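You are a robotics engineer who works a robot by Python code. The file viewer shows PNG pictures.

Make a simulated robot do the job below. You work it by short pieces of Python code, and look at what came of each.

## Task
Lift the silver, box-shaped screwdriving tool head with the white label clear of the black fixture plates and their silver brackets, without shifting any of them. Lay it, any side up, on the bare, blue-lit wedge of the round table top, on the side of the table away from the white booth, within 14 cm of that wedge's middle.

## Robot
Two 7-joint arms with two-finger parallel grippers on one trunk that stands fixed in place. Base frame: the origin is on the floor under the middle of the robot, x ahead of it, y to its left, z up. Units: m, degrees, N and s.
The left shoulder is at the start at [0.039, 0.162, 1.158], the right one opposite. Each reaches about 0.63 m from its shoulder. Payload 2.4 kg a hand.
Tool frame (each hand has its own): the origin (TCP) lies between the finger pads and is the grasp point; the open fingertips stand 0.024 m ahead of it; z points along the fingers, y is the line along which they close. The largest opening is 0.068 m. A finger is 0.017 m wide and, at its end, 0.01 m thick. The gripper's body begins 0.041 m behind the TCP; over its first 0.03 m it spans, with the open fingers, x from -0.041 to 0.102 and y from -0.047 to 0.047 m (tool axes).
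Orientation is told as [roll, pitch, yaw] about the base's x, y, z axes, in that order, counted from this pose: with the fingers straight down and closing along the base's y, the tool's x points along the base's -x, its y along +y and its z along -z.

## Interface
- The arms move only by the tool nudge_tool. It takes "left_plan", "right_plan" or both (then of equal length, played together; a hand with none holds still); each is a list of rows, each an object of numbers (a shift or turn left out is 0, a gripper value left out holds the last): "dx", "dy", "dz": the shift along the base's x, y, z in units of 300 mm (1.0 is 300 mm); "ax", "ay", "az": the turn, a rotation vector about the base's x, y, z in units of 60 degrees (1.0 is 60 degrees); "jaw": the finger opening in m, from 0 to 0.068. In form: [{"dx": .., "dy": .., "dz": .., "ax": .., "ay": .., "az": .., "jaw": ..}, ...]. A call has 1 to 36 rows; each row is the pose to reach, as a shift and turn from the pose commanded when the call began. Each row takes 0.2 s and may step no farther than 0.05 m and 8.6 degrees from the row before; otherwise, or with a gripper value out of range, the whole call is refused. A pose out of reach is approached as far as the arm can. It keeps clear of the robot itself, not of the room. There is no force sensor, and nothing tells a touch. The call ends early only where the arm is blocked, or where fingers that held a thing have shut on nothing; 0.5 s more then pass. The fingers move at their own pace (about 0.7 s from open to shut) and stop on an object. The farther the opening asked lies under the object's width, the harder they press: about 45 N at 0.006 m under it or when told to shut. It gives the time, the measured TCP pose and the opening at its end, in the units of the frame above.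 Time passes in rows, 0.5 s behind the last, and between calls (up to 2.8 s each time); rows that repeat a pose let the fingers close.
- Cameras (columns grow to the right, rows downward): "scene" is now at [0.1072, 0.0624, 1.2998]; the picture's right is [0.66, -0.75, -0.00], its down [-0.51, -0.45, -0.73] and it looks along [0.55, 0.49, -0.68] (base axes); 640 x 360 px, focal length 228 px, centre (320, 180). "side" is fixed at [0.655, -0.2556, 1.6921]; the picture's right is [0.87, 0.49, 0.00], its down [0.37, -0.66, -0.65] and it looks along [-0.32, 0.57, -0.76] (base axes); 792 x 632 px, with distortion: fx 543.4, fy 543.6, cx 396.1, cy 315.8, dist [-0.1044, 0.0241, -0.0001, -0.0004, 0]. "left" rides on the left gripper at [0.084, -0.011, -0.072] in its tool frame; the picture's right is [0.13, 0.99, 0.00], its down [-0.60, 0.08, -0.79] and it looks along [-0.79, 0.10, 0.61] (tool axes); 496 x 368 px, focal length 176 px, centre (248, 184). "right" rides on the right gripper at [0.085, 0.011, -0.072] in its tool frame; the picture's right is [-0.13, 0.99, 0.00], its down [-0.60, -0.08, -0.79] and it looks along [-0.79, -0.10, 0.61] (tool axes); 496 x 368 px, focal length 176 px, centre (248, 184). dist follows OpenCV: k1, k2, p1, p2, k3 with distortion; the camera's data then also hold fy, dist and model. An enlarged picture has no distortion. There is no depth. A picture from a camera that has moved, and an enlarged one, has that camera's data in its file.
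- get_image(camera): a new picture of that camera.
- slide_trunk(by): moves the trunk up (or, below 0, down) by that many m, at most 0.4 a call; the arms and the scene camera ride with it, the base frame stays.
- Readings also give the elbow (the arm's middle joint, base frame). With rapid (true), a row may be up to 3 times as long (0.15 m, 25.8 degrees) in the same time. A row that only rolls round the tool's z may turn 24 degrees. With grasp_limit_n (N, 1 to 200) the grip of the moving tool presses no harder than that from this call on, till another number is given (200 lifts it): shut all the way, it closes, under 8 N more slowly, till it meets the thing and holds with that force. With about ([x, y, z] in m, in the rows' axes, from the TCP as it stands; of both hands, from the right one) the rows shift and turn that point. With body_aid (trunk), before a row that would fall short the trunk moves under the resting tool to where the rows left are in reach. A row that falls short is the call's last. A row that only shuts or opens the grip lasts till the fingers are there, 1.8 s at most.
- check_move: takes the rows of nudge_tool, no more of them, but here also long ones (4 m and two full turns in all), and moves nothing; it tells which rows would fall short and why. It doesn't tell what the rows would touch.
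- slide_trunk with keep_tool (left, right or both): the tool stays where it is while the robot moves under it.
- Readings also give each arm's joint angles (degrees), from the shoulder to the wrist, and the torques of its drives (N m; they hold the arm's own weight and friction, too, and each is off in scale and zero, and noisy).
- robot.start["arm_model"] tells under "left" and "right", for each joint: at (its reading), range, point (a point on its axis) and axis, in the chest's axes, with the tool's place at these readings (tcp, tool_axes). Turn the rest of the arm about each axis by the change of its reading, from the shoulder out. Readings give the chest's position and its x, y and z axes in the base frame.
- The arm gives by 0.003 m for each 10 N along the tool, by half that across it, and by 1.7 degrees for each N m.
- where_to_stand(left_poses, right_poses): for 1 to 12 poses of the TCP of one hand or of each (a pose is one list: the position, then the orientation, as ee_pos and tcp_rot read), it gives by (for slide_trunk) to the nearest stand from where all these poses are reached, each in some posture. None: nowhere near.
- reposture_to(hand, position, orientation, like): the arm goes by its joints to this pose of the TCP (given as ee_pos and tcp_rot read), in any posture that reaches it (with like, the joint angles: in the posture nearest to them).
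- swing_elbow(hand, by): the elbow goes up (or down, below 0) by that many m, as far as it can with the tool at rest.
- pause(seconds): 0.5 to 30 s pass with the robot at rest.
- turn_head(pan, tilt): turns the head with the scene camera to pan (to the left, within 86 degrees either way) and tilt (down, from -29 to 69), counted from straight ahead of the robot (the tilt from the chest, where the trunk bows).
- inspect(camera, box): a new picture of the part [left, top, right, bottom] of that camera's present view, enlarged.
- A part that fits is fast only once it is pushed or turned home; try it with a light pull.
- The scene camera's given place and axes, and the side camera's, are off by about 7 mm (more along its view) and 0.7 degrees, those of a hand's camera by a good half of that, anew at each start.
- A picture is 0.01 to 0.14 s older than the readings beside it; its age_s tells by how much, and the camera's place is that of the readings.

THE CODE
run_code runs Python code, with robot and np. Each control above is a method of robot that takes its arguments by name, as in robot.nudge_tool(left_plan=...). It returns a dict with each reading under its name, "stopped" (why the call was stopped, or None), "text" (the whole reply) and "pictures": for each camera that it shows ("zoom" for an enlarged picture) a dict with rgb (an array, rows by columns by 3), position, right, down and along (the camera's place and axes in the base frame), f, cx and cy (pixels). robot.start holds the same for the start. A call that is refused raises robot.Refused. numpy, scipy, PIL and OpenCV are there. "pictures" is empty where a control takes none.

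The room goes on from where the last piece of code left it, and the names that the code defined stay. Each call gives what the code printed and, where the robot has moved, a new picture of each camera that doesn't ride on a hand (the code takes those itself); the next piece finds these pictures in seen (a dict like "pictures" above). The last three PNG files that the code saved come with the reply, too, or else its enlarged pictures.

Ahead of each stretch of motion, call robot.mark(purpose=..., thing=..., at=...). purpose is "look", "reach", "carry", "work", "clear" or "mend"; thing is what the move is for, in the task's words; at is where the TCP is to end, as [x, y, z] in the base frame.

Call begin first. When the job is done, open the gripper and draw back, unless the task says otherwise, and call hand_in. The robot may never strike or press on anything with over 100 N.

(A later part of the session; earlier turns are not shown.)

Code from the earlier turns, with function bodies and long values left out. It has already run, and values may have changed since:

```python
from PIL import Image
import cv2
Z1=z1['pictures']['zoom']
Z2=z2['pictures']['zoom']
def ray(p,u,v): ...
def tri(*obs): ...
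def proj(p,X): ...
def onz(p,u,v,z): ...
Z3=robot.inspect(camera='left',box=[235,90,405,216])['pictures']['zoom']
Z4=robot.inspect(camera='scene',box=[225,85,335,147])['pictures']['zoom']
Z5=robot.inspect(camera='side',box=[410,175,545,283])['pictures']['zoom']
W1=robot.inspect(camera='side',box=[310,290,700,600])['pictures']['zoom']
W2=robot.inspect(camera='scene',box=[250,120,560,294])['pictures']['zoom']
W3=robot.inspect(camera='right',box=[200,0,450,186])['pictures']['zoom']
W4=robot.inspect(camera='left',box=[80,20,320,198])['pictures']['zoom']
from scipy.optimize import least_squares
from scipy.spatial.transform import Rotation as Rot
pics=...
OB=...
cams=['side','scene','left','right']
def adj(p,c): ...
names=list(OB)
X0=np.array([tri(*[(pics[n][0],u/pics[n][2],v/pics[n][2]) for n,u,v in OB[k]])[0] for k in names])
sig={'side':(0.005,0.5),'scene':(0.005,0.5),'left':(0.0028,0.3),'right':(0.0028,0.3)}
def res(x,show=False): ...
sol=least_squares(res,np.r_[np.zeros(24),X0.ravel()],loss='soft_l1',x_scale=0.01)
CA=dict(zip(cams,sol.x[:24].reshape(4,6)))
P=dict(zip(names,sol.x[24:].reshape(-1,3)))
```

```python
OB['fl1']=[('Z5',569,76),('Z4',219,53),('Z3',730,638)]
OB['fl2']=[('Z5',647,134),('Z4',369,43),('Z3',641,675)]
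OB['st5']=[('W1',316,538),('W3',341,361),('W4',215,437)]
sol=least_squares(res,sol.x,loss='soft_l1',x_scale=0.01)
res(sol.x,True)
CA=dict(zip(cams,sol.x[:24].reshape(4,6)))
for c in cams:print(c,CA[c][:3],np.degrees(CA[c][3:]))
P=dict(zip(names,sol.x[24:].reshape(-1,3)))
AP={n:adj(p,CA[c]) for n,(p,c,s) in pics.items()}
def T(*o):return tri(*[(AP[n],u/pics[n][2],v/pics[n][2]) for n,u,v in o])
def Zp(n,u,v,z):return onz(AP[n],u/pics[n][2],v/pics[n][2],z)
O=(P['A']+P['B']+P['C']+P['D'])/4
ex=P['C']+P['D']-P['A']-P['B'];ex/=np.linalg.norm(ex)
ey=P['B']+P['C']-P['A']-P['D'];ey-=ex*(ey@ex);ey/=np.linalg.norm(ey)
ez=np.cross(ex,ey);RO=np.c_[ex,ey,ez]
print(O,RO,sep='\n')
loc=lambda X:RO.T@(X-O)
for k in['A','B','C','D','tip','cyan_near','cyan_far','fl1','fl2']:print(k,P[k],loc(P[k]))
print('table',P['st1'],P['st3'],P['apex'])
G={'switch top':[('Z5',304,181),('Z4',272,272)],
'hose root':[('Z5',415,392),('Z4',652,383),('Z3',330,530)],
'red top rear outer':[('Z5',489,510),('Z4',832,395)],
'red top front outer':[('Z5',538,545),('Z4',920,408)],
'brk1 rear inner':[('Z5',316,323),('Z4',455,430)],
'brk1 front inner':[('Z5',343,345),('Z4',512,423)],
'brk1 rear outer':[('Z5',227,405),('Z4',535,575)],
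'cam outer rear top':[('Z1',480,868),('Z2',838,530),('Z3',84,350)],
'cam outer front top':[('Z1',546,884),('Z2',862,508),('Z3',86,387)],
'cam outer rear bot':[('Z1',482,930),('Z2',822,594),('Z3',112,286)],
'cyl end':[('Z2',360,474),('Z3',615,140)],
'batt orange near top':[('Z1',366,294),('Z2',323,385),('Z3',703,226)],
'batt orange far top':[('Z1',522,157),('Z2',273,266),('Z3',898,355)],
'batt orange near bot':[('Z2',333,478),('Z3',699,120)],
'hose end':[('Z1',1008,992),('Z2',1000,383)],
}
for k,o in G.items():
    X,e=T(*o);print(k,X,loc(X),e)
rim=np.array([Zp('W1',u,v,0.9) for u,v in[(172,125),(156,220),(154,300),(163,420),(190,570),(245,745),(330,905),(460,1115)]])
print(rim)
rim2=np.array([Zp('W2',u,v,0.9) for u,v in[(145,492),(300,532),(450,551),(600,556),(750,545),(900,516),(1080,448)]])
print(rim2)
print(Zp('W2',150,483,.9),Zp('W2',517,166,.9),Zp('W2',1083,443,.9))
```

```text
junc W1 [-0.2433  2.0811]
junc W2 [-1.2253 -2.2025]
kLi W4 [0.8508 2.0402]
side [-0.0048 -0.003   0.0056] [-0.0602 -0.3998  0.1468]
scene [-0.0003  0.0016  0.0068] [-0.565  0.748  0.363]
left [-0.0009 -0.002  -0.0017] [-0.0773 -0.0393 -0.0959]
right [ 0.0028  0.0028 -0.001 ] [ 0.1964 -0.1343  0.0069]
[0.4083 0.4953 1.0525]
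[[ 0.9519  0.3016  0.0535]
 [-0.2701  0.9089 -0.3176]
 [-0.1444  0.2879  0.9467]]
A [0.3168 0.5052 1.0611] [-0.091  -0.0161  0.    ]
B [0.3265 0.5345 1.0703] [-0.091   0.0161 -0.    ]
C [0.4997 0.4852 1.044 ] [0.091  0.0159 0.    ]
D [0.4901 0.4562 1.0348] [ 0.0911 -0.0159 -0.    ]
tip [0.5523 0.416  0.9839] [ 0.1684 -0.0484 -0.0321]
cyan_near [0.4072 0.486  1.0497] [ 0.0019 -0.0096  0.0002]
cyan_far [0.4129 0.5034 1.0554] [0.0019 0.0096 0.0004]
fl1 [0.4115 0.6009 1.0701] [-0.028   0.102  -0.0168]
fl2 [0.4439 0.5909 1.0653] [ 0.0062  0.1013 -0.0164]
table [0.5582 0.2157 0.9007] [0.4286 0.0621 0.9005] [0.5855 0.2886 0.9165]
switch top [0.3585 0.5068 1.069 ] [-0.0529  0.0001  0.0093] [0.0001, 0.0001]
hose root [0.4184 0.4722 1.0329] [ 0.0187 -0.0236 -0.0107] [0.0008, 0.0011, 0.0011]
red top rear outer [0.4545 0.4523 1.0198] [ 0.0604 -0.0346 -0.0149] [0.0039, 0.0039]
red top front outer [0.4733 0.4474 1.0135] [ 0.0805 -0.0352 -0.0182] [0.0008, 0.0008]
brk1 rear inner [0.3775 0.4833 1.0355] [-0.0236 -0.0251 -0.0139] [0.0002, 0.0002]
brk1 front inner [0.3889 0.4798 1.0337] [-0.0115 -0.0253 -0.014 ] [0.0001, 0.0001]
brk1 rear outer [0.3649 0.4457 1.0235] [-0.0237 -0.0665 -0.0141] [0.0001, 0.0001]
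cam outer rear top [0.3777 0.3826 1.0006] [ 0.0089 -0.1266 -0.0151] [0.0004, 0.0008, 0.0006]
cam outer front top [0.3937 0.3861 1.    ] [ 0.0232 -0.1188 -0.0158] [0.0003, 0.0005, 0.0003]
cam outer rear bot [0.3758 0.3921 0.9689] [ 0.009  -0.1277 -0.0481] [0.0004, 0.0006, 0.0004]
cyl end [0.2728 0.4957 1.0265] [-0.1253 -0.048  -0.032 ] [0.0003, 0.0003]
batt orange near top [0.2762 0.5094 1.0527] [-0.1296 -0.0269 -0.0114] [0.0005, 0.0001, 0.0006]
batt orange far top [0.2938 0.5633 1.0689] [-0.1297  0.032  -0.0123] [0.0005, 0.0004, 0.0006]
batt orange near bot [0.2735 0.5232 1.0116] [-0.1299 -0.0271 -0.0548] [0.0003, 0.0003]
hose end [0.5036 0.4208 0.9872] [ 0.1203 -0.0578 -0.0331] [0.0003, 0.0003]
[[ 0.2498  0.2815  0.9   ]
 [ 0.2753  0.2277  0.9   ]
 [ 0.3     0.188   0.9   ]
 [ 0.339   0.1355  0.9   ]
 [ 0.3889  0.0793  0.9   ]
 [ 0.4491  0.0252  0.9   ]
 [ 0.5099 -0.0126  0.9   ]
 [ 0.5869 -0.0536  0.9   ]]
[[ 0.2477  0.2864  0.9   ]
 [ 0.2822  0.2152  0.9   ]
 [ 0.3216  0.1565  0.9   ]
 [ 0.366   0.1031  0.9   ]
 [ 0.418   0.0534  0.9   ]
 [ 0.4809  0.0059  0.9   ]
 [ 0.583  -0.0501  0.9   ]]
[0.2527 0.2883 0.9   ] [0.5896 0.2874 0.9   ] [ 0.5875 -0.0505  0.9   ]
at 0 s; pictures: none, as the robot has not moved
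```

```python
def box(x0,x1,y0,y1,z0,z1):
    c=lambda i,j,k:[(x0,x1)[i],(y0,y1)[j],(z0,z1)[k]]
    E=[]
    for a in(0,1):
        for b in(0,1):
            E+=[np.array([c(0,a,b),c(1,a,b)]),np.array([c(a,0,b),c(a,1,b)]),np.array([c(a,b,0),c(a,b,1)])]
    return E
th=np.linspace(0,2*np.pi,49)
cx_=lambda x,y,z,r:np.c_[x+0*th,y+r*np.cos(th),z+r*np.sin(th)]
cy_=lambda x,y,z,r:np.c_[x+r*np.cos(th),y+0*th,z+r*np.sin(th)]
model=box(-.098,.098,-.023,.023,-.064,0)+[cx_(-.1253,-.048,-.032,.017),cx_(-.024,-.048,-.032,.017),cy_(-.011,.03,-.032,.021),cy_(-.011,.102,-.032,.021),cy_(-.011,.102,-.032,.0315),cy_(-.011,.11,-.032,.0315)]
def draw(p,lines,s=2,col=(0,255,0),im=None):
    if im is None:im=cv2.resize(np.ascontiguousarray(p['rgb']),None,fx=s,fy=s,interpolation=cv2.INTER_CUBIC)
    for l in lines:
        q=np.array([proj(p,X) for X in l])*s
        cv2.polylines(im,[np.round(q*16).astype(np.int32)],False,col,1,cv2.LINE_AA,4)
    return im
wl=[l@RO.T+O for l in model]
for n in('Z5','Z2','Z3'):Image.fromarray(draw(AP[n],wl)).save('o'+n+'.png')
```

```text
at 0 s; pictures: oZ5.png, oZ2.png, oZ3.png
```

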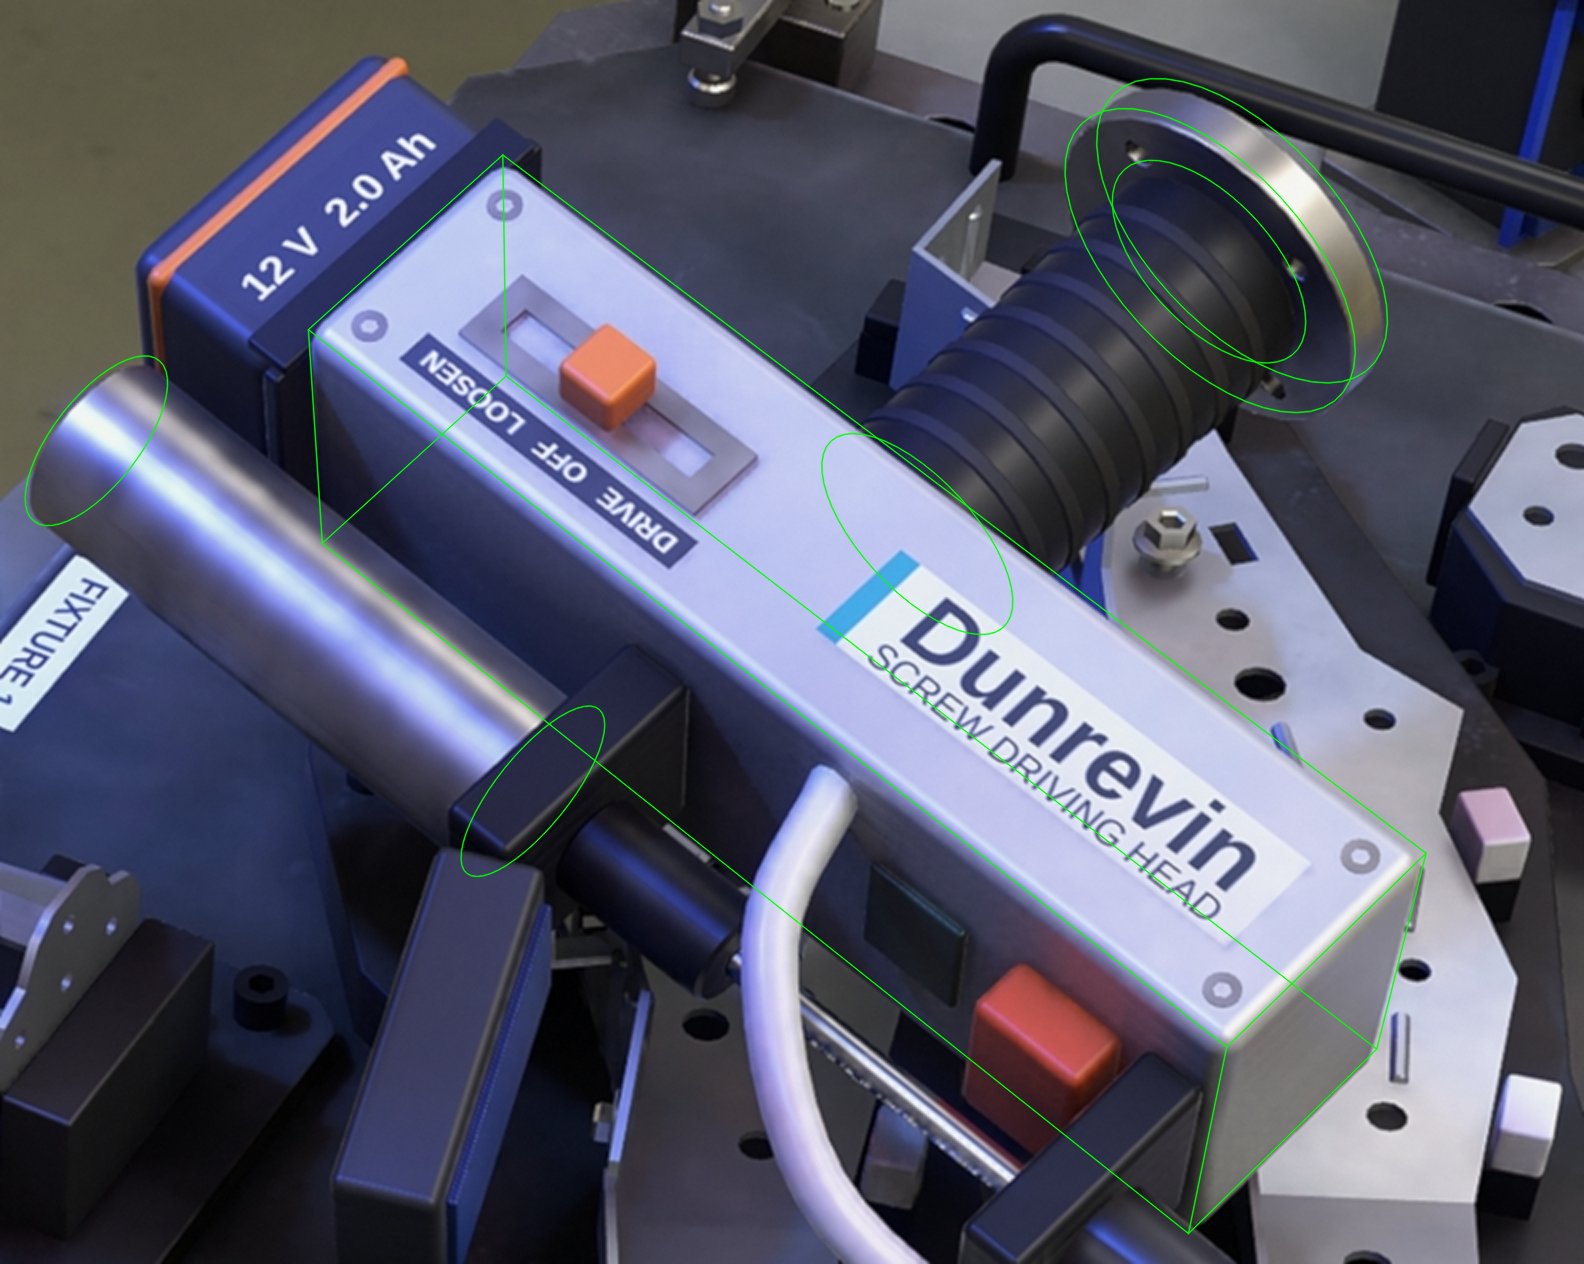

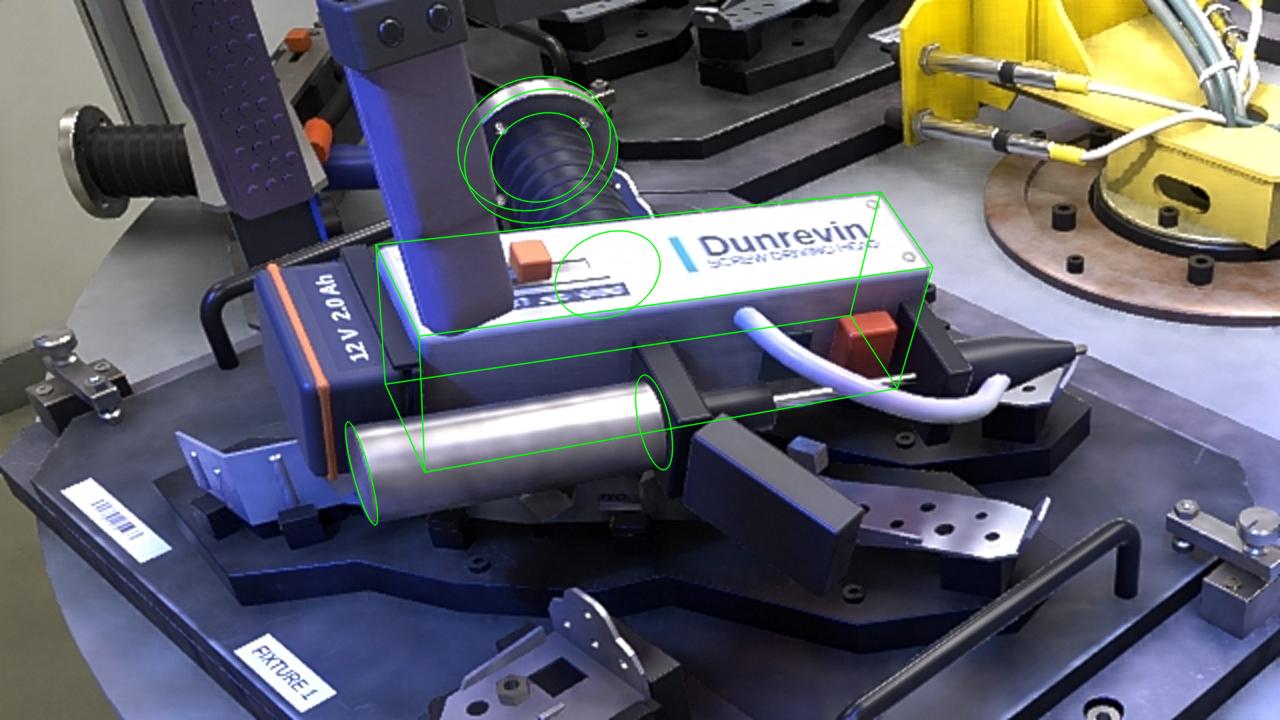

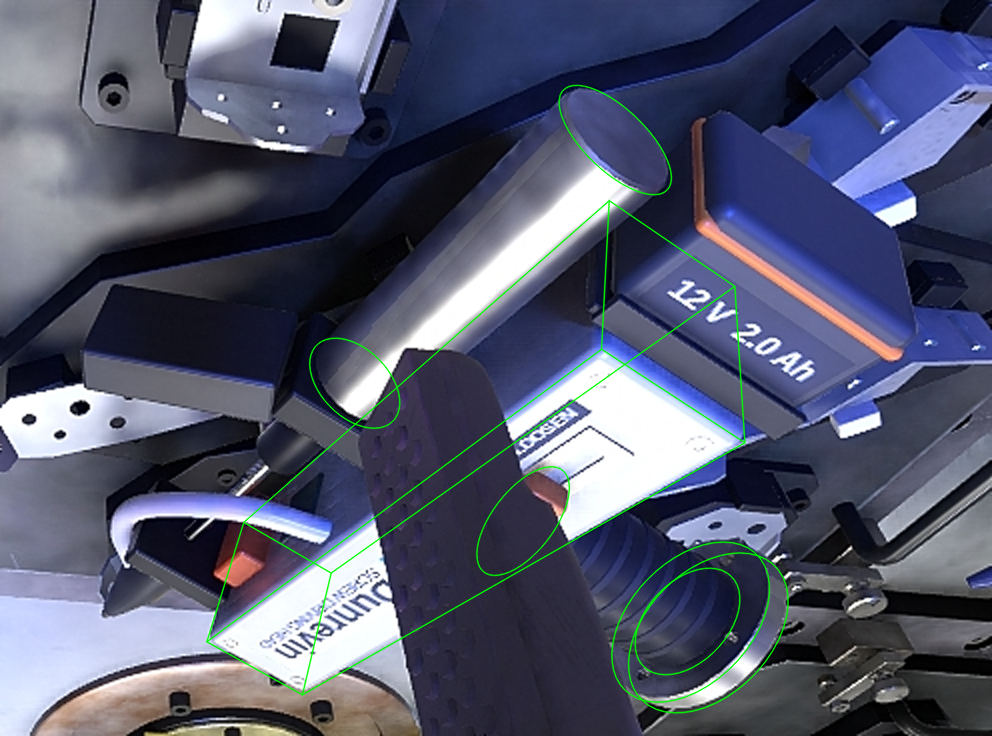

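```python
rr=np.vstack([rim2,rim[[0,1,2,3,4,5,7]]])[:,:2]
cf=least_squares(lambda c:np.linalg.norm(rr-c[:2],axis=1)-c[2],[.8,.5,.6]).x;print('table circle',cf)
gx,gy=np.meshgrid(np.arange(.2,.589,.002),np.arange(-.1,.288,.002));m=np.hypot(gx-cf[0],gy-cf[1])<cf[2]
mid=np.array([gx[m].mean(),gy[m].mean()]);print('wedge middle',mid)
outl=np.array([[-.138,.034],[-.138,-.028],[-.126,-.064],[.009,-.128],[.024,-.12],[.169,-.048],[.098,.023],[.021,.11],[-.043,.11],[.08,-.085]])
def marg(x,y,a):
    c,s=np.cos(np.radians(a)),np.sin(np.radians(a));q=outl@np.array([[c,s],[-s,c]])+[x,y]
    return min((.586-q[:,0]).min(),(.288-q[:,1]).min()),(cf[2]-np.linalg.norm(q-cf[:2],axis=1)).min()
for a in range(-70,-19,5):
    best=max(((min(marg(x,y,a)[0],marg(x,y,a)[1]+.025),x,y) for x in np.arange(.40,.52,.002) for y in np.arange(.1,.22,.002)))
    print(a,np.round(best,3),np.round(marg(best[1],best[2],a),3))
R0m=np.diag([-1.,1,-1])
def rpy(R):return Rot.from_matrix(R).as_euler('xyz',degrees=True)
def Rm(e):return Rot.from_euler('xyz',e,degrees=True).as_matrix()
cmdP=np.array(robot.start['left_ee_pos']);cmdR=Rm(robot.start['left_tcp_rot'])
def row(p,R,jaw=None):
    d=(p-cmdP)/.3;a=np.degrees(Rot.from_matrix(R@cmdR.T).as_rotvec())/60
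    r=dict(zip(['dx','dy','dz','ax','ay','az'],map(float,np.r_[d,a])))
    if jaw is not None:r['jaw']=float(jaw)
    return r
gl=np.array([-.044,0,.005]);Gp=O+RO@gl;Pre=Gp+.05*ez
Rp=Rm([0,0,-45]);Pl=np.array([.465,.14,.966])+Rp@gl
print(Gp,Pre,rpy(RO),Pl)
print(robot.check_move(left_plan=[row(Pre,RO),row(Gp,RO),row(Gp+[0,0,.07],RO),row(np.array([.41,.33,1.12]),Rm([0,0,-30])),row(Pl+[0,0,.1],Rp),row(Pl,Rp),row(Pl+[0,0,.12],Rp)])['text'])
print(robot.where_to_stand(left_poses=[list(map(float,np.r_[p,rpy(R)])) for p,R in[(Pre,RO),(Gp,RO),(Gp+[0,0,.07],RO),(Pl,Rp),(Pl+[0,0,.12],Rp)]])['text'])
```

```text
table circle [0.8383 0.5387 0.6425]
wedge middle [0.4605 0.1589]
-70 [-0.     0.474  0.146] [ 0.001 -0.025]
-65 [0.005 0.472 0.144] [ 0.005 -0.019]
-60 [0.005 0.474 0.146] [ 0.005 -0.019]
-55 [0.007 0.476 0.148] [ 0.007 -0.018]
-50 [0.009 0.478 0.15 ] [ 0.01  -0.016]
-45 [0.012 0.48  0.154] [ 0.012 -0.011]
-40 [0.013 0.474 0.158] [ 0.013 -0.012]
-35 [0.011 0.464 0.162] [ 0.011 -0.014]
-30 [0.008 0.456 0.162] [ 0.008 -0.017]
-25 [0.006 0.446 0.164] [ 0.006 -0.018]
-20 [0.003 0.44  0.166] [ 0.004 -0.022]
[0.3667 0.5056 1.0636] [0.3693 0.4897 1.111 ] [ 16.9135   8.3043 -15.8399] [0.4339 0.1711 0.971 ]
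left hand would fall short: row 6 (row 6: joint 1, 2 at its end (1 is at the shoulder); short by 0.021 m and 0.0 degrees; another posture of the arm reaches the last pose; with body_aid the robot looks for a place from which the rows are in reach)
by: None
at 0 s; pictures: scene, side
```

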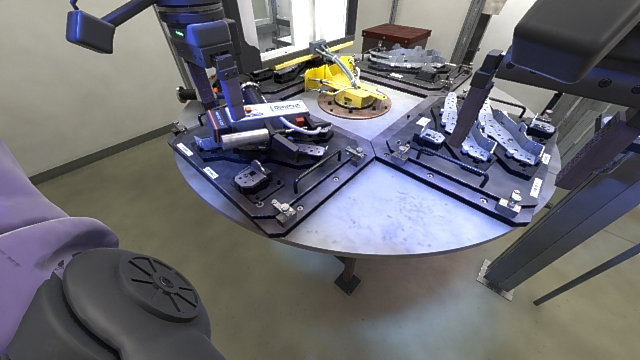

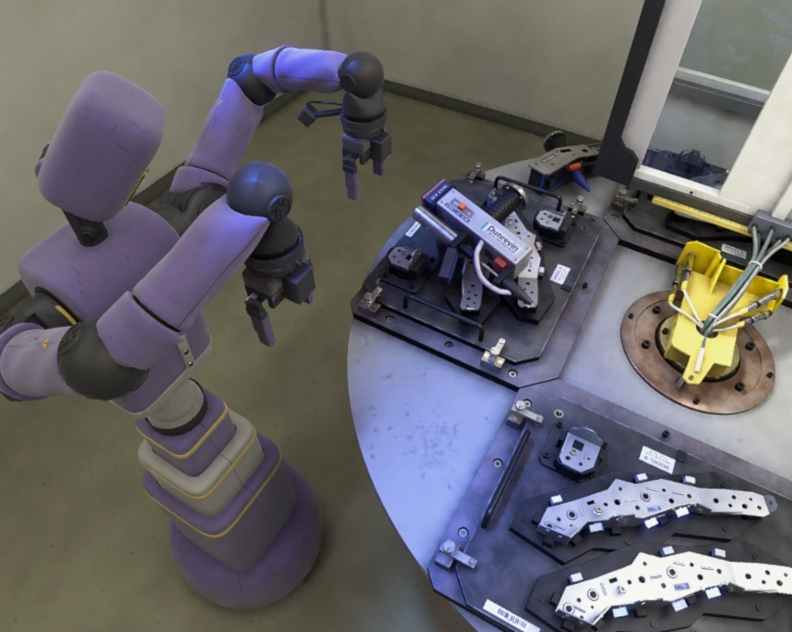

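```python
AM=robot.start['arm_model']['left']
chP=np.array(robot.start['chest position']);chR=np.array(robot.start['chest axes']).T
rng=np.array(AM['range']);at=np.array(AM['at']);pts=np.array(AM['point']);axs=np.array(AM['axis']);axs/=np.linalg.norm(axs,axis=1)[:,None]
def rod(a,t):
    K=np.array([[0,-a[2],a[1]],[a[2],0,-a[0]],[-a[1],a[0],0]]);return np.eye(3)+np.sin(t)*K+(1-np.cos(t))*K@K
def fk(q,dz=0,full=False,cP=None,cR=None):
    R=(chR if cR is None else cR).copy();t=(chP if cP is None else cP)+[0,0,dz];J=[];A=[]
    for i in range(7):
        J.append(R@pts[i]+t);A.append(R@axs[i])
        Ri=rod(axs[i],np.radians(q[i]-at[i]));t=t+R@(pts[i]-Ri@pts[i]);R=R@Ri
    out=(R@np.array(AM['tcp'])+t,R@np.array(AM['tool_axes']).T@R0m,np.array(J))
    return out+(np.array(A),) if full else out
print(fk(at))
def ik(p,R,q0,dz=0,w=0.0):
    def f(q):
        a,b,_=fk(q,dz);return np.r_[(a-p)*1000,np.degrees(Rot.from_matrix(b@R.T).as_rotvec())*3,w*np.exp(-np.minimum(q-rng[:,0],rng[:,1]-q)/10)]
    s=least_squares(f,np.clip(q0,rng[:,0]+.1,rng[:,1]-.1),bounds=(rng[:,0],rng[:,1]),max_nfev=80)
    return s.x,np.linalg.norm(s.fun[:6])
for nm,p,R in[('pre',Pre,RO),('grasp',Gp,RO),('lift',Gp+[0,0,.07],RO),('above',Pl+[0,0,.1],Rp),('place',Pl,Rp)]:
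    for dz in(0,-.05,-.1):
        for q0 in([-30,130,-50,60,124,-100,0],[120,40,-80,60,-60,100,-100],[120,40,-80,60,120,-100,0],[120,40,80,60,120,-100,0]):
            q,e=ik(p,R,np.array(q0,float),dz,w=1)
            print(nm,dz,np.round(q),round(e,1),fk(q,dz)[2][3])
```

```text
(array([0.2361, 0.3599, 1.1829]), array([[ 0.9999, -0.0004, -0.004 ],
       [ 0.0005,  1.    , -0.0034],
       [ 0.0041,  0.0034,  0.9999]]), array([[0.0394, 0.1002, 1.1571],
       [0.0394, 0.1613, 1.1572],
       [0.0264, 0.2211, 1.1946],
       [0.0212, 0.3614, 1.2895],
       [0.0893, 0.3755, 1.3186],
       [0.2354, 0.3593, 1.3489],
       [0.2356, 0.3595, 1.2939]]))
pre 0 [-47. 130.  33.  40. 105. -89. -39.] 0.0 [0.182  0.3358 1.2415]
pre 0 [ 147.   64. -147.   82. -100.   88. -172.] 79.9 [0.1289 0.3691 1.2391]
pre 0 [ 125.   55. -121.   39.   87.  -96.  -38.] 0.0 [0.1812 0.3436 1.2247]
pre 0 [142.  25. 147.  58. 164. -61. -51.] 21.5 [0.1972 0.2755 1.2984]
pre -0.05 [-53. 141.  21.  13. 123. -96. -55.] 1.8 [0.214  0.3041 1.1911]
pre -0.05 [ 154.   61. -147.   81.  -98.   92. -172.] 91.9 [0.1242 0.3634 1.2065]
pre -0.05 [ 121.   43. -102.   13.   70. -102.  -54.] 1.9 [0.2142 0.3041 1.1904]
pre -0.05 [144.  25. 147.  48. 164. -72. -54.] 22.0 [0.193  0.2754 1.2529]
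pre -0.1 [-46. 144.  16.  13. 124. -98. -57.] 16.1 [0.2072 0.2975 1.163 ]
pre -0.1 [ 159.   58. -147.   79.  -96.   96. -172.] 105.6 [0.1198 0.3556 1.1741]
pre -0.1 [ 129.   41. -105.   13.   69. -105.  -56.] 16.2 [0.2072 0.2975 1.1628]
pre -0.1 [144.  25. 147.  36. 164. -83. -57.] 26.7 [0.1927 0.2767 1.2023]
grasp 0 [-51. 129.  22.  41. 116. -78. -40.] 0.0 [0.1842 0.3398 1.2284]
grasp 0 [ 140.   66. -147.   81. -104.   81. -172.] 76.4 [0.1318 0.3745 1.2198]
grasp 0 [ 116.   59. -115.   41.   84.  -90.  -38.] 0.0 [0.1777 0.3535 1.1998]
grasp 0 [138.  28. 147.  62. 164. -52. -50.] 24.8 [0.2034 0.2852 1.2822]
grasp -0.05 [-52. 133.  30.  28. 112. -89. -47.] 0.0 [0.1955 0.3277 1.1836]
grasp -0.05 [ 147.   65. -147.   81. -102.   87. -172.] 87.4 [0.1266 0.3712 1.186 ]
grasp -0.05 [ 121.   51. -119.   28.   86.  -95.  -46.] 0.0 [0.1944 0.3337 1.1716]
grasp -0.05 [141.  28. 147.  54. 164. -63. -53.] 21.9 [0.1962 0.2852 1.2412]
grasp -0.1 [-52. 140.  16.  13. 127. -94. -57.] 8.0 [0.2099 0.3092 1.1407]
grasp -0.1 [ 154.   62. -147.   80. -100.   92. -172.] 99.5 [0.1222 0.3658 1.1532]
grasp -0.1 [ 121.   44.  -97.   13.   64. -101.  -56.] 8.1 [0.2099 0.3092 1.1405]
grasp -0.1 [142.  28. 147.  44. 164. -73. -56.] 23.3 [0.1927 0.2851 1.1952]
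lift 0 [-57. 138.  30.  14. 116. -93. -55.] 1.2 [0.2125 0.313  1.2274]
lift 0 [ 150.   64. -147.   81. -101.   89. -172.] 92.1 [0.1248 0.3693 1.2428]
lift 0 [116.  45. -92.  13.  62. -99. -55.] 1.2 [0.2131 0.3128 1.2262]
lift 0 [142.  28. 147.  50. 164. -67. -54.] 21.9 [0.1943 0.2851 1.2934]
lift -0.05 [-49. 141.  14.  13. 128. -95. -57.] 13.3 [0.2073 0.3067 1.1997]
lift -0.05 [ 156.   61. -147.   79.  -99.   93. -172.] 104.8 [0.1205 0.363  1.2102]
lift -0.05 [ 125.   43. -102.   13.   67. -102.  -57.] 13.4 [0.2073 0.3067 1.1996]
lift -0.05 [143.  28. 147.  39. 164. -78. -57.] 25.1 [0.1923 0.2853 1.2455]
lift -0.1 [-43. 143.  15.  13. 123. -97. -59.] 28.9 [0.2    0.2998 1.1709]
lift -0.1 [ 161.   57. -147.   77.  -97.   96. -172.] 119.2 [0.1164 0.3549 1.1775]
lift -0.1 [ 132.   41. -106.   13.   67. -104.  -58.] 28.9 [0.2    0.2998 1.1709]
lift -0.1 [143.  28. 147.  27. 164. -87. -61.] 33.6 [0.1918 0.2863 1.1951]
above 0 [-61. 146.  65.  72. 113. -87. -11.] 0.0 [0.2365 0.2736 1.2374]
above 0 [ 101.   39.  -83.   85.  -90.  101. -172.] 32.4 [0.2389 0.2929 1.1851]
above 0 [ 118.   34. -113.   72.  111.  -88.  -11.] 0.0 [0.2371 0.2746 1.2344]
above 0 [  98.  -15.  147.    2.  164. -107.  -40.] 158.2 [0.2751 0.1137 1.1483]
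above -0.05 [ -66.  147.   86.   66.  103. -103.  -11.] 0.8 [0.2418 0.2696 1.1795]
above -0.05 [ 103.   37.  -74.   81.  -90.  110. -172.] 36.5 [0.2425 0.2841 1.1467]
above -0.05 [ 127.   29. -120.   65.  121.  -92.  -16.] 0.0 [0.2305 0.2586 1.2162]
above -0.05 [ 105.  -13.  147.    2.  164. -114.  -48.] 156.2 [0.2752 0.1194 1.1304]
above -0.1 [ -61.  147.   90.   64.  103. -108.  -12.] 12.9 [0.2343 0.2696 1.1478]
above -0.1 [ 110.   34.  -72.   76.  -87.  115. -172.] 43.1 [0.2414 0.2754 1.1209]
above -0.1 [ 133.   23. -125.   54.  128.  -98.  -22.] 0.0 [0.2265 0.2353 1.189 ]
above -0.1 [ 112.  -12.  147.    2.  164. -115.  -53.] 152.6 [0.2716 0.1238 1.108 ]
place 0 [-66. 147.  51.  79. 113. -66. -10.] 4.8 [0.2444 0.2744 1.2129]
place 0 [ 101.   40. -105.   87.  -90.   79. -172.] 27.5 [0.2394 0.2941 1.1728]
place 0 [ 100.   37. -105.   76.   97.  -80.   -7.] 0.0 [0.2457 0.2843 1.1714]
place 0 [ 83. -16. 147.   2. 164. -91. -25.] 151.2 [0.2639 0.1088 1.0883]
place -0.05 [-63. 147.  57.  76. 114. -77. -11.] 0.0 [0.2406 0.2736 1.1768]
place -0.05 [ 101.   40.  -93.   87.  -90.   90. -172.] 29.5 [0.2372 0.2967 1.1284]
place -0.05 [ 110.   36. -109.   76.  105.  -84.   -8.] 0.0 [0.242  0.282  1.1547]
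place -0.05 [  90.  -16.  147.    2.  164. -100.  -32.] 156.6 [0.271  0.1099 1.0671]
place -0.1 [-61. 146.  65.  72. 113. -87. -11.] 0.0 [0.2365 0.2736 1.1374]
place -0.1 [ 101.   39.  -83.   85.  -90.  101. -172.] 32.4 [0.2389 0.2929 1.0851]
place -0.1 [ 118.   34. -113.   72.  111.  -88.  -11.] 0.0 [0.2371 0.2746 1.1344]
place -0.1 [  98.  -15.  147.    2.  164. -107.  -40.] 158.2 [0.2751 0.1137 1.0483]
at 0 s; pictures: none, as the robot has not moved
```

```python
qB,e=ik(Gp+.08*ez,RO,np.array([125,55,-121,39,87,-96,-38.]),0,w=1);print(qB,e)
for s in np.linspace(0,1,9):
    p,R,J=fk(at+(qB-at)*s);print(round(s,2),p,np.round(rpy(R)),J[3])
for a,x,y in[(-45,.465,.145),(-40,.46,.15),(-35,.452,.153),(-30,.442,.154),(-25,.432,.156),(-20,.425,.158)]:
    Rp=Rm([0,0,a]);Pl=np.array([x,y,.9665])+Rp@gl
    print(a,x,y,np.round(marg(x,y,a),3),Pl,'centre to rim',round(cf[2]-np.linalg.norm((np.array([x,y,0])+Rp@[-.02,0,0])[:2]-cf[:2]),3))
    print('   ',robot.check_move(left_plan=[row(Pre,RO),row(Gp,RO),row(Gp+.05*ez,RO),row(np.array([.39,.33,1.11]),Rm([0,0,-25])),row(Pl+[0,0,.1],Rp),row(Pl+[0,0,.05],Rp),row(Pl,Rp),row(Pl+[0,0,.12],Rp)])['text'])
```

```text
[ 128.4002   50.7241 -124.27     35.5626   88.8344  -99.1754  -40.2164] 0.001193940299972364
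0.0 [0.2361 0.3599 1.1829] [ 0. -0.  0.] [0.0212 0.3614 1.2895]
0.12 [0.232  0.407  1.1514] [-8. -4.  5.] [0.0116 0.3825 1.2478]
0.25 [0.2381 0.4347 1.1065] [-16.  -5.   7.] [0.0197 0.3958 1.2074]
0.38 [0.2565 0.4438 1.0613] [-20.  -5.   5.] [0.043  0.4012 1.1753]
0.5 [0.2837 0.4412 1.0274] [-20.  -3.   1.] [0.0767 0.399  1.157 ]
0.62 [0.3141 0.4371 1.0129] [-17.  -2.  -6.] [0.1144 0.39   1.1553]
0.75 [0.343  0.4407 1.0236] [ -9.   1. -12.] [0.1491 0.3751 1.1703]
0.88 [0.3648 0.4561 1.0646] [  2.   5. -16.] [0.1748 0.3556 1.1997]
1.0 [0.3709 0.4802 1.1394] [ 17.   8. -16.] [0.1871 0.3327 1.239 ]
-45 0.465 0.145 [ 0.021 -0.028] [0.4339 0.1761 0.9715] centre to rim 0.1
    left hand would fall short: row 7 (row 7: joint 1, 2 at its end (1 is at the shoulder); short by 0.008 m and 0.0 degrees; another posture of the arm reaches the last pose; with body_aid the robot looks for a place from which the rows are in reach)
-40 0.46 0.15 [ 0.023 -0.027] [0.4263 0.1783 0.9715] centre to rim 0.098
    every row is in reach
-35 0.452 0.153 [ 0.02  -0.029] [0.416  0.1782 0.9715] centre to rim 0.093
    every row is in reach
-30 0.442 0.154 [ 0.017 -0.032] [0.4039 0.176  0.9715] centre to rim 0.084
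    every row is in reach
-25 0.432 0.156 [ 0.014 -0.033] [0.3921 0.1746 0.9715] centre to rim 0.077
    every row is in reach
-20 0.425 0.158 [ 0.012 -0.039] [0.3837 0.173  0.9715] centre to rim 0.071
    every row is in reach
at 0 s; pictures: scene, side
```

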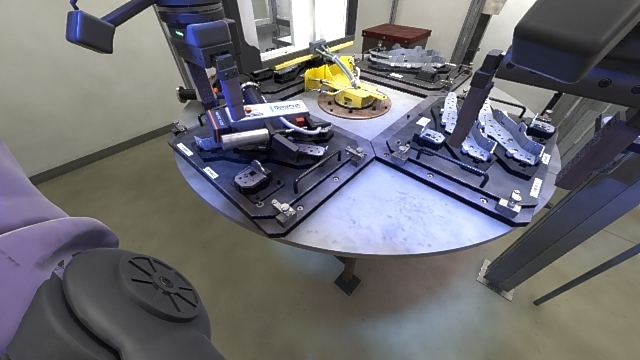

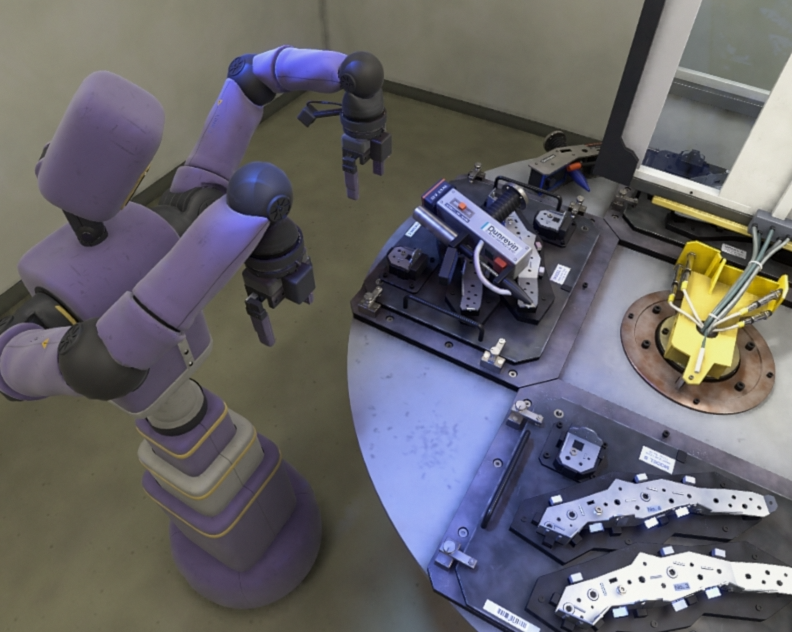

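```python
from scipy.spatial.transform import Slerp
from math import comb
def bez(C,s):
    n=len(C)-1;return sum(comb(n,i)*s**i*(1-s)**(n-i)*np.array(C[i]) for i in range(n+1))
def sl(Ra,Rb,s):return Slerp([0,1],Rot.from_matrix([Ra,Rb]))(float(np.clip(s,0,1))).as_matrix()
ease=lambda t:3*t*t-2*t**3
def go(poses,**kw):
    global cmdP,cmdR,last
    last=robot.nudge_tool(left_plan=[row(*p) for p in poses],**kw)
    cmdP,cmdR=np.array(poses[-1][0]),poses[-1][1]
    print(last['text']);print('aim',cmdP,rpy(cmdR))
    return last
Pre=Gp+.04*ez
N=9
poses=[(bez([cmdP,Pre+.06*ez,Pre],ease(i/N)),sl(cmdR,RO,ease(i/N)),.068-.013*min(1,max(0,(i-3)/4))) for i in range(1,N+1)]
c=robot.check_move(left_plan=[row(*p) for p in poses])['text'];print(c)
if 'every row' in c:
    robot.mark(purpose='reach',thing='silver screwdriving tool head',at=[float(v) for v in Gp])
    go(poses)
    L1=robot.get_image(camera='left')['pictures']['left']
    L1z=robot.inspect(camera='left',box=[130,60,366,235])['pictures']['zoom']
    S1z=robot.inspect(camera='side',box=[400,140,560,268])['pictures']['zoom']
    C1z=robot.inspect(camera='scene',box=[195,70,325,143])['pictures']['zoom']
    Image.fromarray(L1z['rgb']).resize((992,736),Image.LANCZOS).save('L1z.png')
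    Image.fromarray(S1z['rgb']).resize((1584,1264),Image.LANCZOS).save('S1z.png')
    Image.fromarray(C1z['rgb']).resize((1280,720),Image.LANCZOS).save('C1z.png')
```

```text
every row is in reach
clock: 2.4
left_ee_pos: [0.3664, 0.4919, 1.0999]
left_tcp_rot: [16.9, 8.1, -15.9]
left_grip_width: 0.0549
left_joint angles: [-40.3, 131.4, 16.5, 47.2, 116.1, -82.2, -37.1]
left_joint torques: [6.91, 5.41, 2.77, -2.94, -0.21, -0.05, 0.07]
left_elbow: [0.1722, 0.3367, 1.2571]
right_ee_pos: [0.324, 0.0477, 1.2102]
right_tcp_rot: [-0.1, 0.0, 0.0]
right_grip_width: 0.0682
right_joint angles: [121.6, 0.7, -72.4, 67.8, -69.5, 115.2, -103.9]
right_joint torques: [6.97, 0.63, 2.4, -1.14, 0.0, 0.04, -0.04]
right_elbow: [0.2456, -0.1396, 1.2723]
left joints allow a turn about the tool's z of: [130.0, -220.0]
trunk travel left (down, up): [-0.372, 0.478]
chest position: [0.0227, 0.0032, 1.1584]
chest axes: [[0.9968, -0.0003, -0.0804], [0.0, 1.0, -0.0027], [0.0804, 0.0027, 0.9968]]
head pan, tilt: [41.5, 42.4]
aim [0.3688 0.4929 1.1015] [ 16.9135   8.3043 -15.8399]
at 2 s; pictures: scene, side, L1z.png, S1z.png, C1z.png
```

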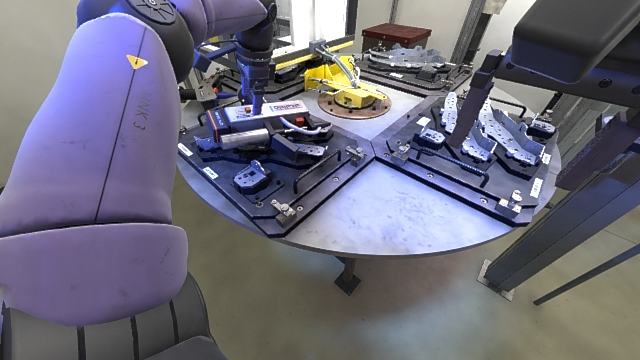

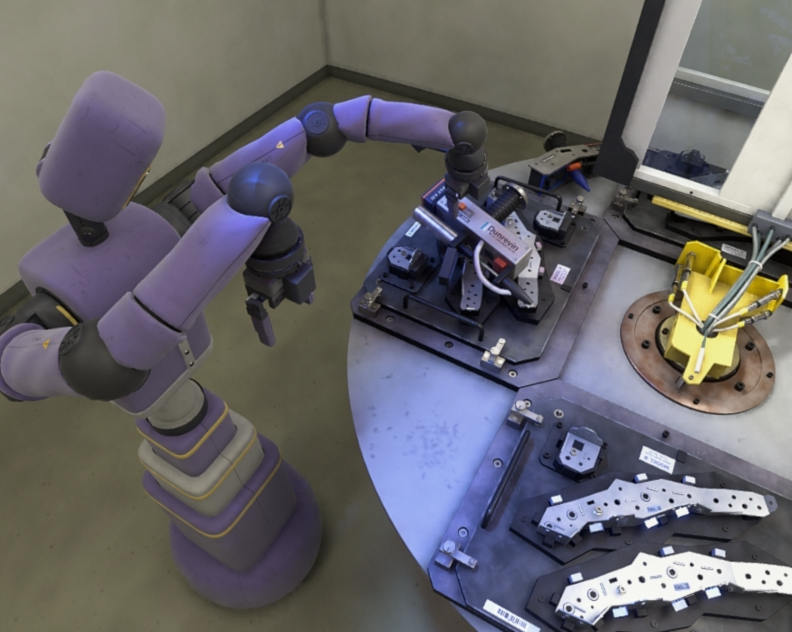

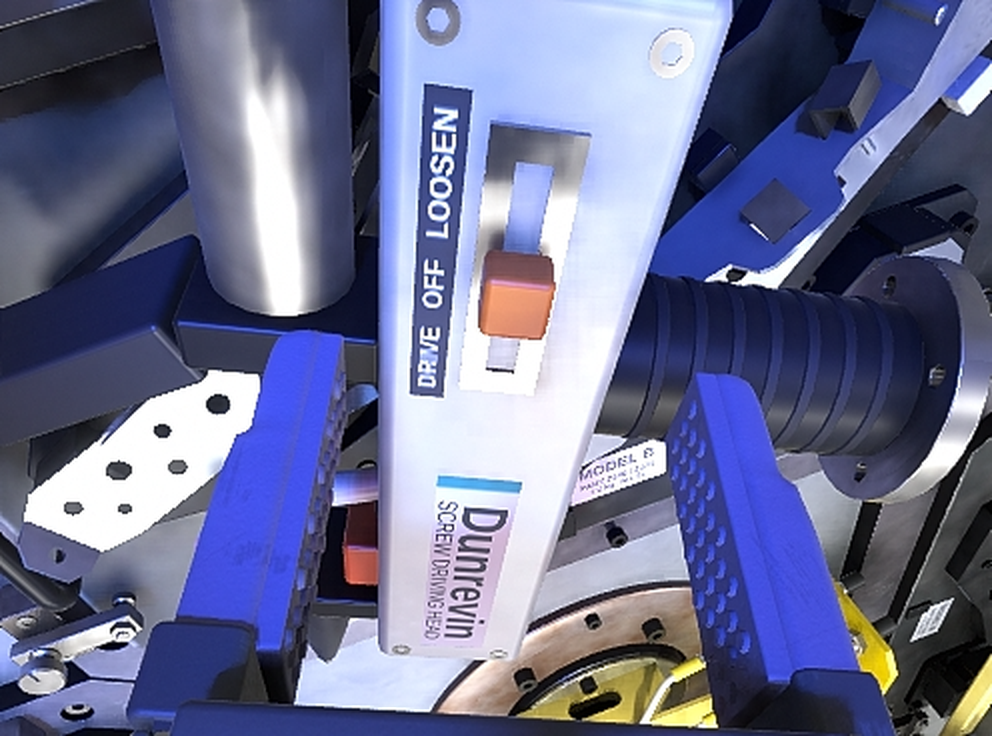

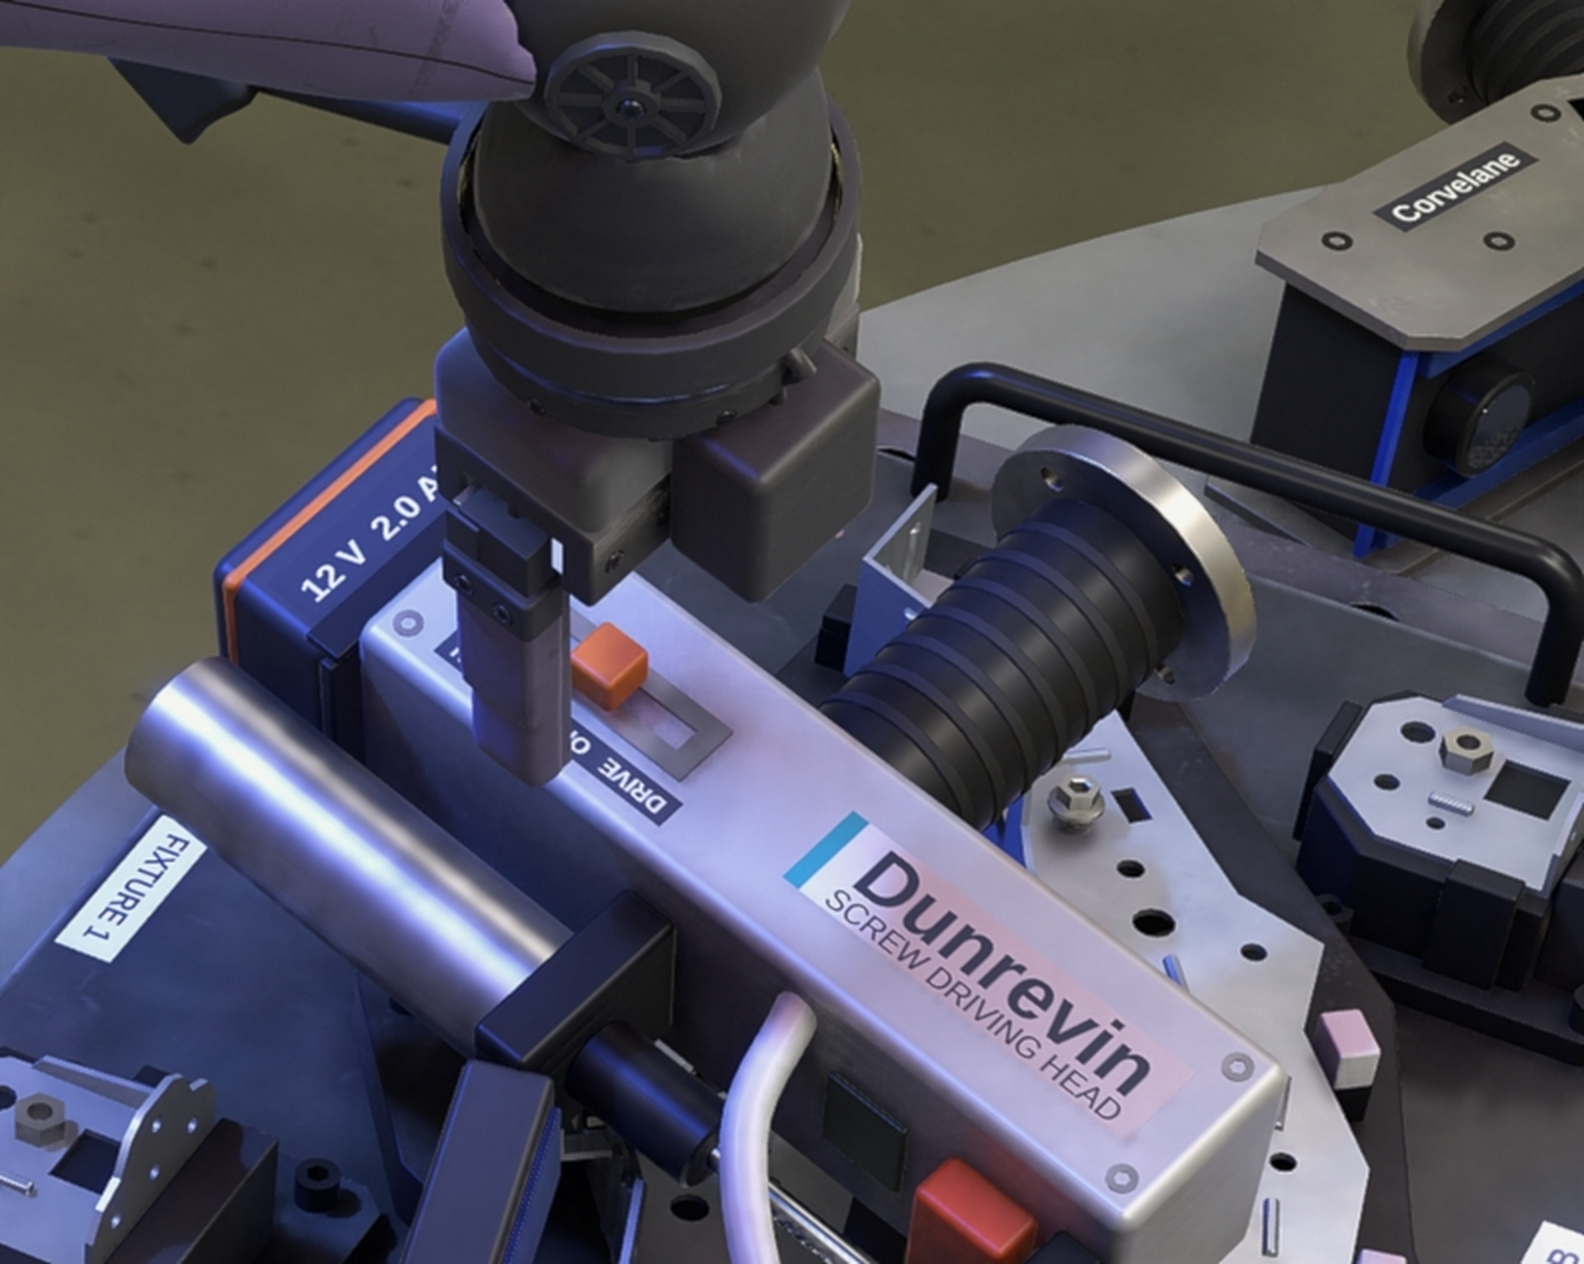

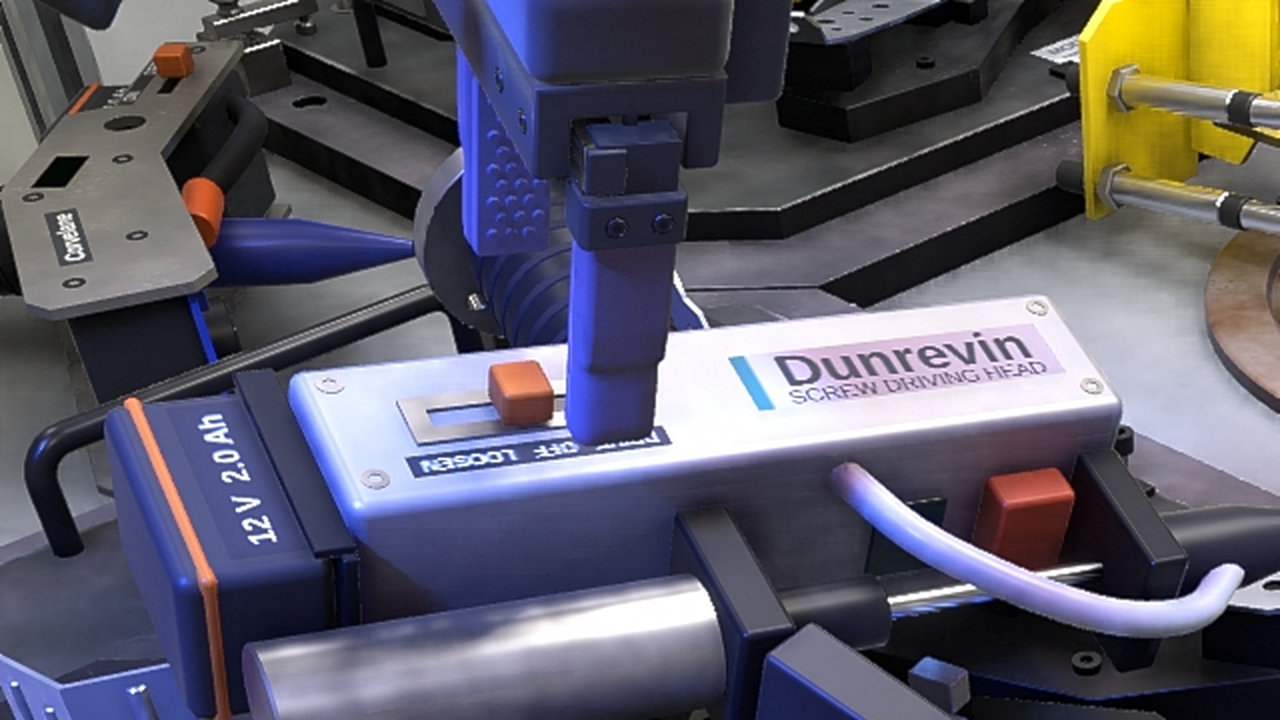

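```python
def pnp(p,obs,s=2,sp=.005,sr=.6):
    def f(c):
        q=adj(p,c);return np.r_[np.concatenate([(proj(q,X)-np.array(uv)/s)/.6 for X,uv in obs]),c[:3]/sp,np.degrees(c[3:])/sr]
    r=least_squares(f,np.zeros(6),x_scale=.01);print('pnp',r.x[:3],np.degrees(r.x[3:]),np.round(r.fun[:-6],1));return adj(p,r.x),r.x
La,cL=pnp(L1z,[(P['A'],(438,21)),(P['B'],(672,53)),(P['C'],(498,654)),(P['D'],(401,650)),(P['cyan_near'],(437,476)),(P['cyan_far'],(520,478)),(P['fl1'],(936,375)),(P['fl2'],(862,470)),(P['hole1'],(119,470)),(P['nLi'],(124,633)),(P['kLi'],(43,679))])
Ca,cC=pnp(C1z,[(P['A'],(375,479)),(P['B'],(329,385)),(P['C'],(1037,307)),(P['D'],(1091,386)),(P['cyan_near'],(759,410)),(P['cyan_far'],(729,358))])
Sa=adj(S1z,CA['side'])
print([proj(Sa,P[k])*2 for k in 'ACD'])
tp=np.array(last['left_ee_pos']);tR=Rm(last['left_tcp_rot']);w=last['left_grip_width']/2
print('tcp in head frame',loc(tp),'camera shift in head frame',RO.T@cL[:3])
fing=lambda w:box(-.0085,.0085,w,w+.01,-.024,0)+box(-.0085,.0085,-w-.01,-w,-.024,0)
fl=[l@tR.T+tp for l in fing(w)]
for n,p in(('La',La),('Ca',Ca),('Sa',Sa)):Image.fromarray(draw(p,fl)).save('o'+n+'.png')
X,e=tri((La,697/2,373/2),(Ca,478/2,255/2));print('far tip rear inner',loc(X),e)
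X,e=tri((La,280/2,336/2),(Ca,577/2,444/2),(Sa,476/2,745/2));print('near tip rear outer',loc(X),e)
```

```text
pnp [-0.0016 -0.0023 -0.0039] [ 0.0156 -0.3949 -0.3053] [-0.6 -1.5 -0.1 -0.3  0.7  0.1  1.1 -1.3  2.1 -0.4  0.8  3.6  0.2 -0.4
 -3.7  1.5 -0.2  0.7  0.8 -2.  -0.3  1. ]
pnp [-0.0025 -0.0006  0.0014] [0.0251 0.5393 0.2169] [-0.   0.2 -0.  -0.1 -0.2  0.5  0.3 -0.2  0.4 -0.4 -0.5  0. ]
[array([407.0328, 623.679 ]), array([1237.7845, 1066.686 ]), array([1122.2615, 1178.9839])]
tcp in head frame [-0.0458 -0.0021  0.0437] camera shift in head frame [-0.0003 -0.0037 -0.0031]
far tip rear inner [-0.0527  0.0298  0.0203] [0.0001, 0.0001]
near tip rear outer [-0.0529 -0.0367  0.0206] [0.0005, 0.001, 0.0007]
at 2 s; pictures: oLa.png, oCa.png, oSa.png
```

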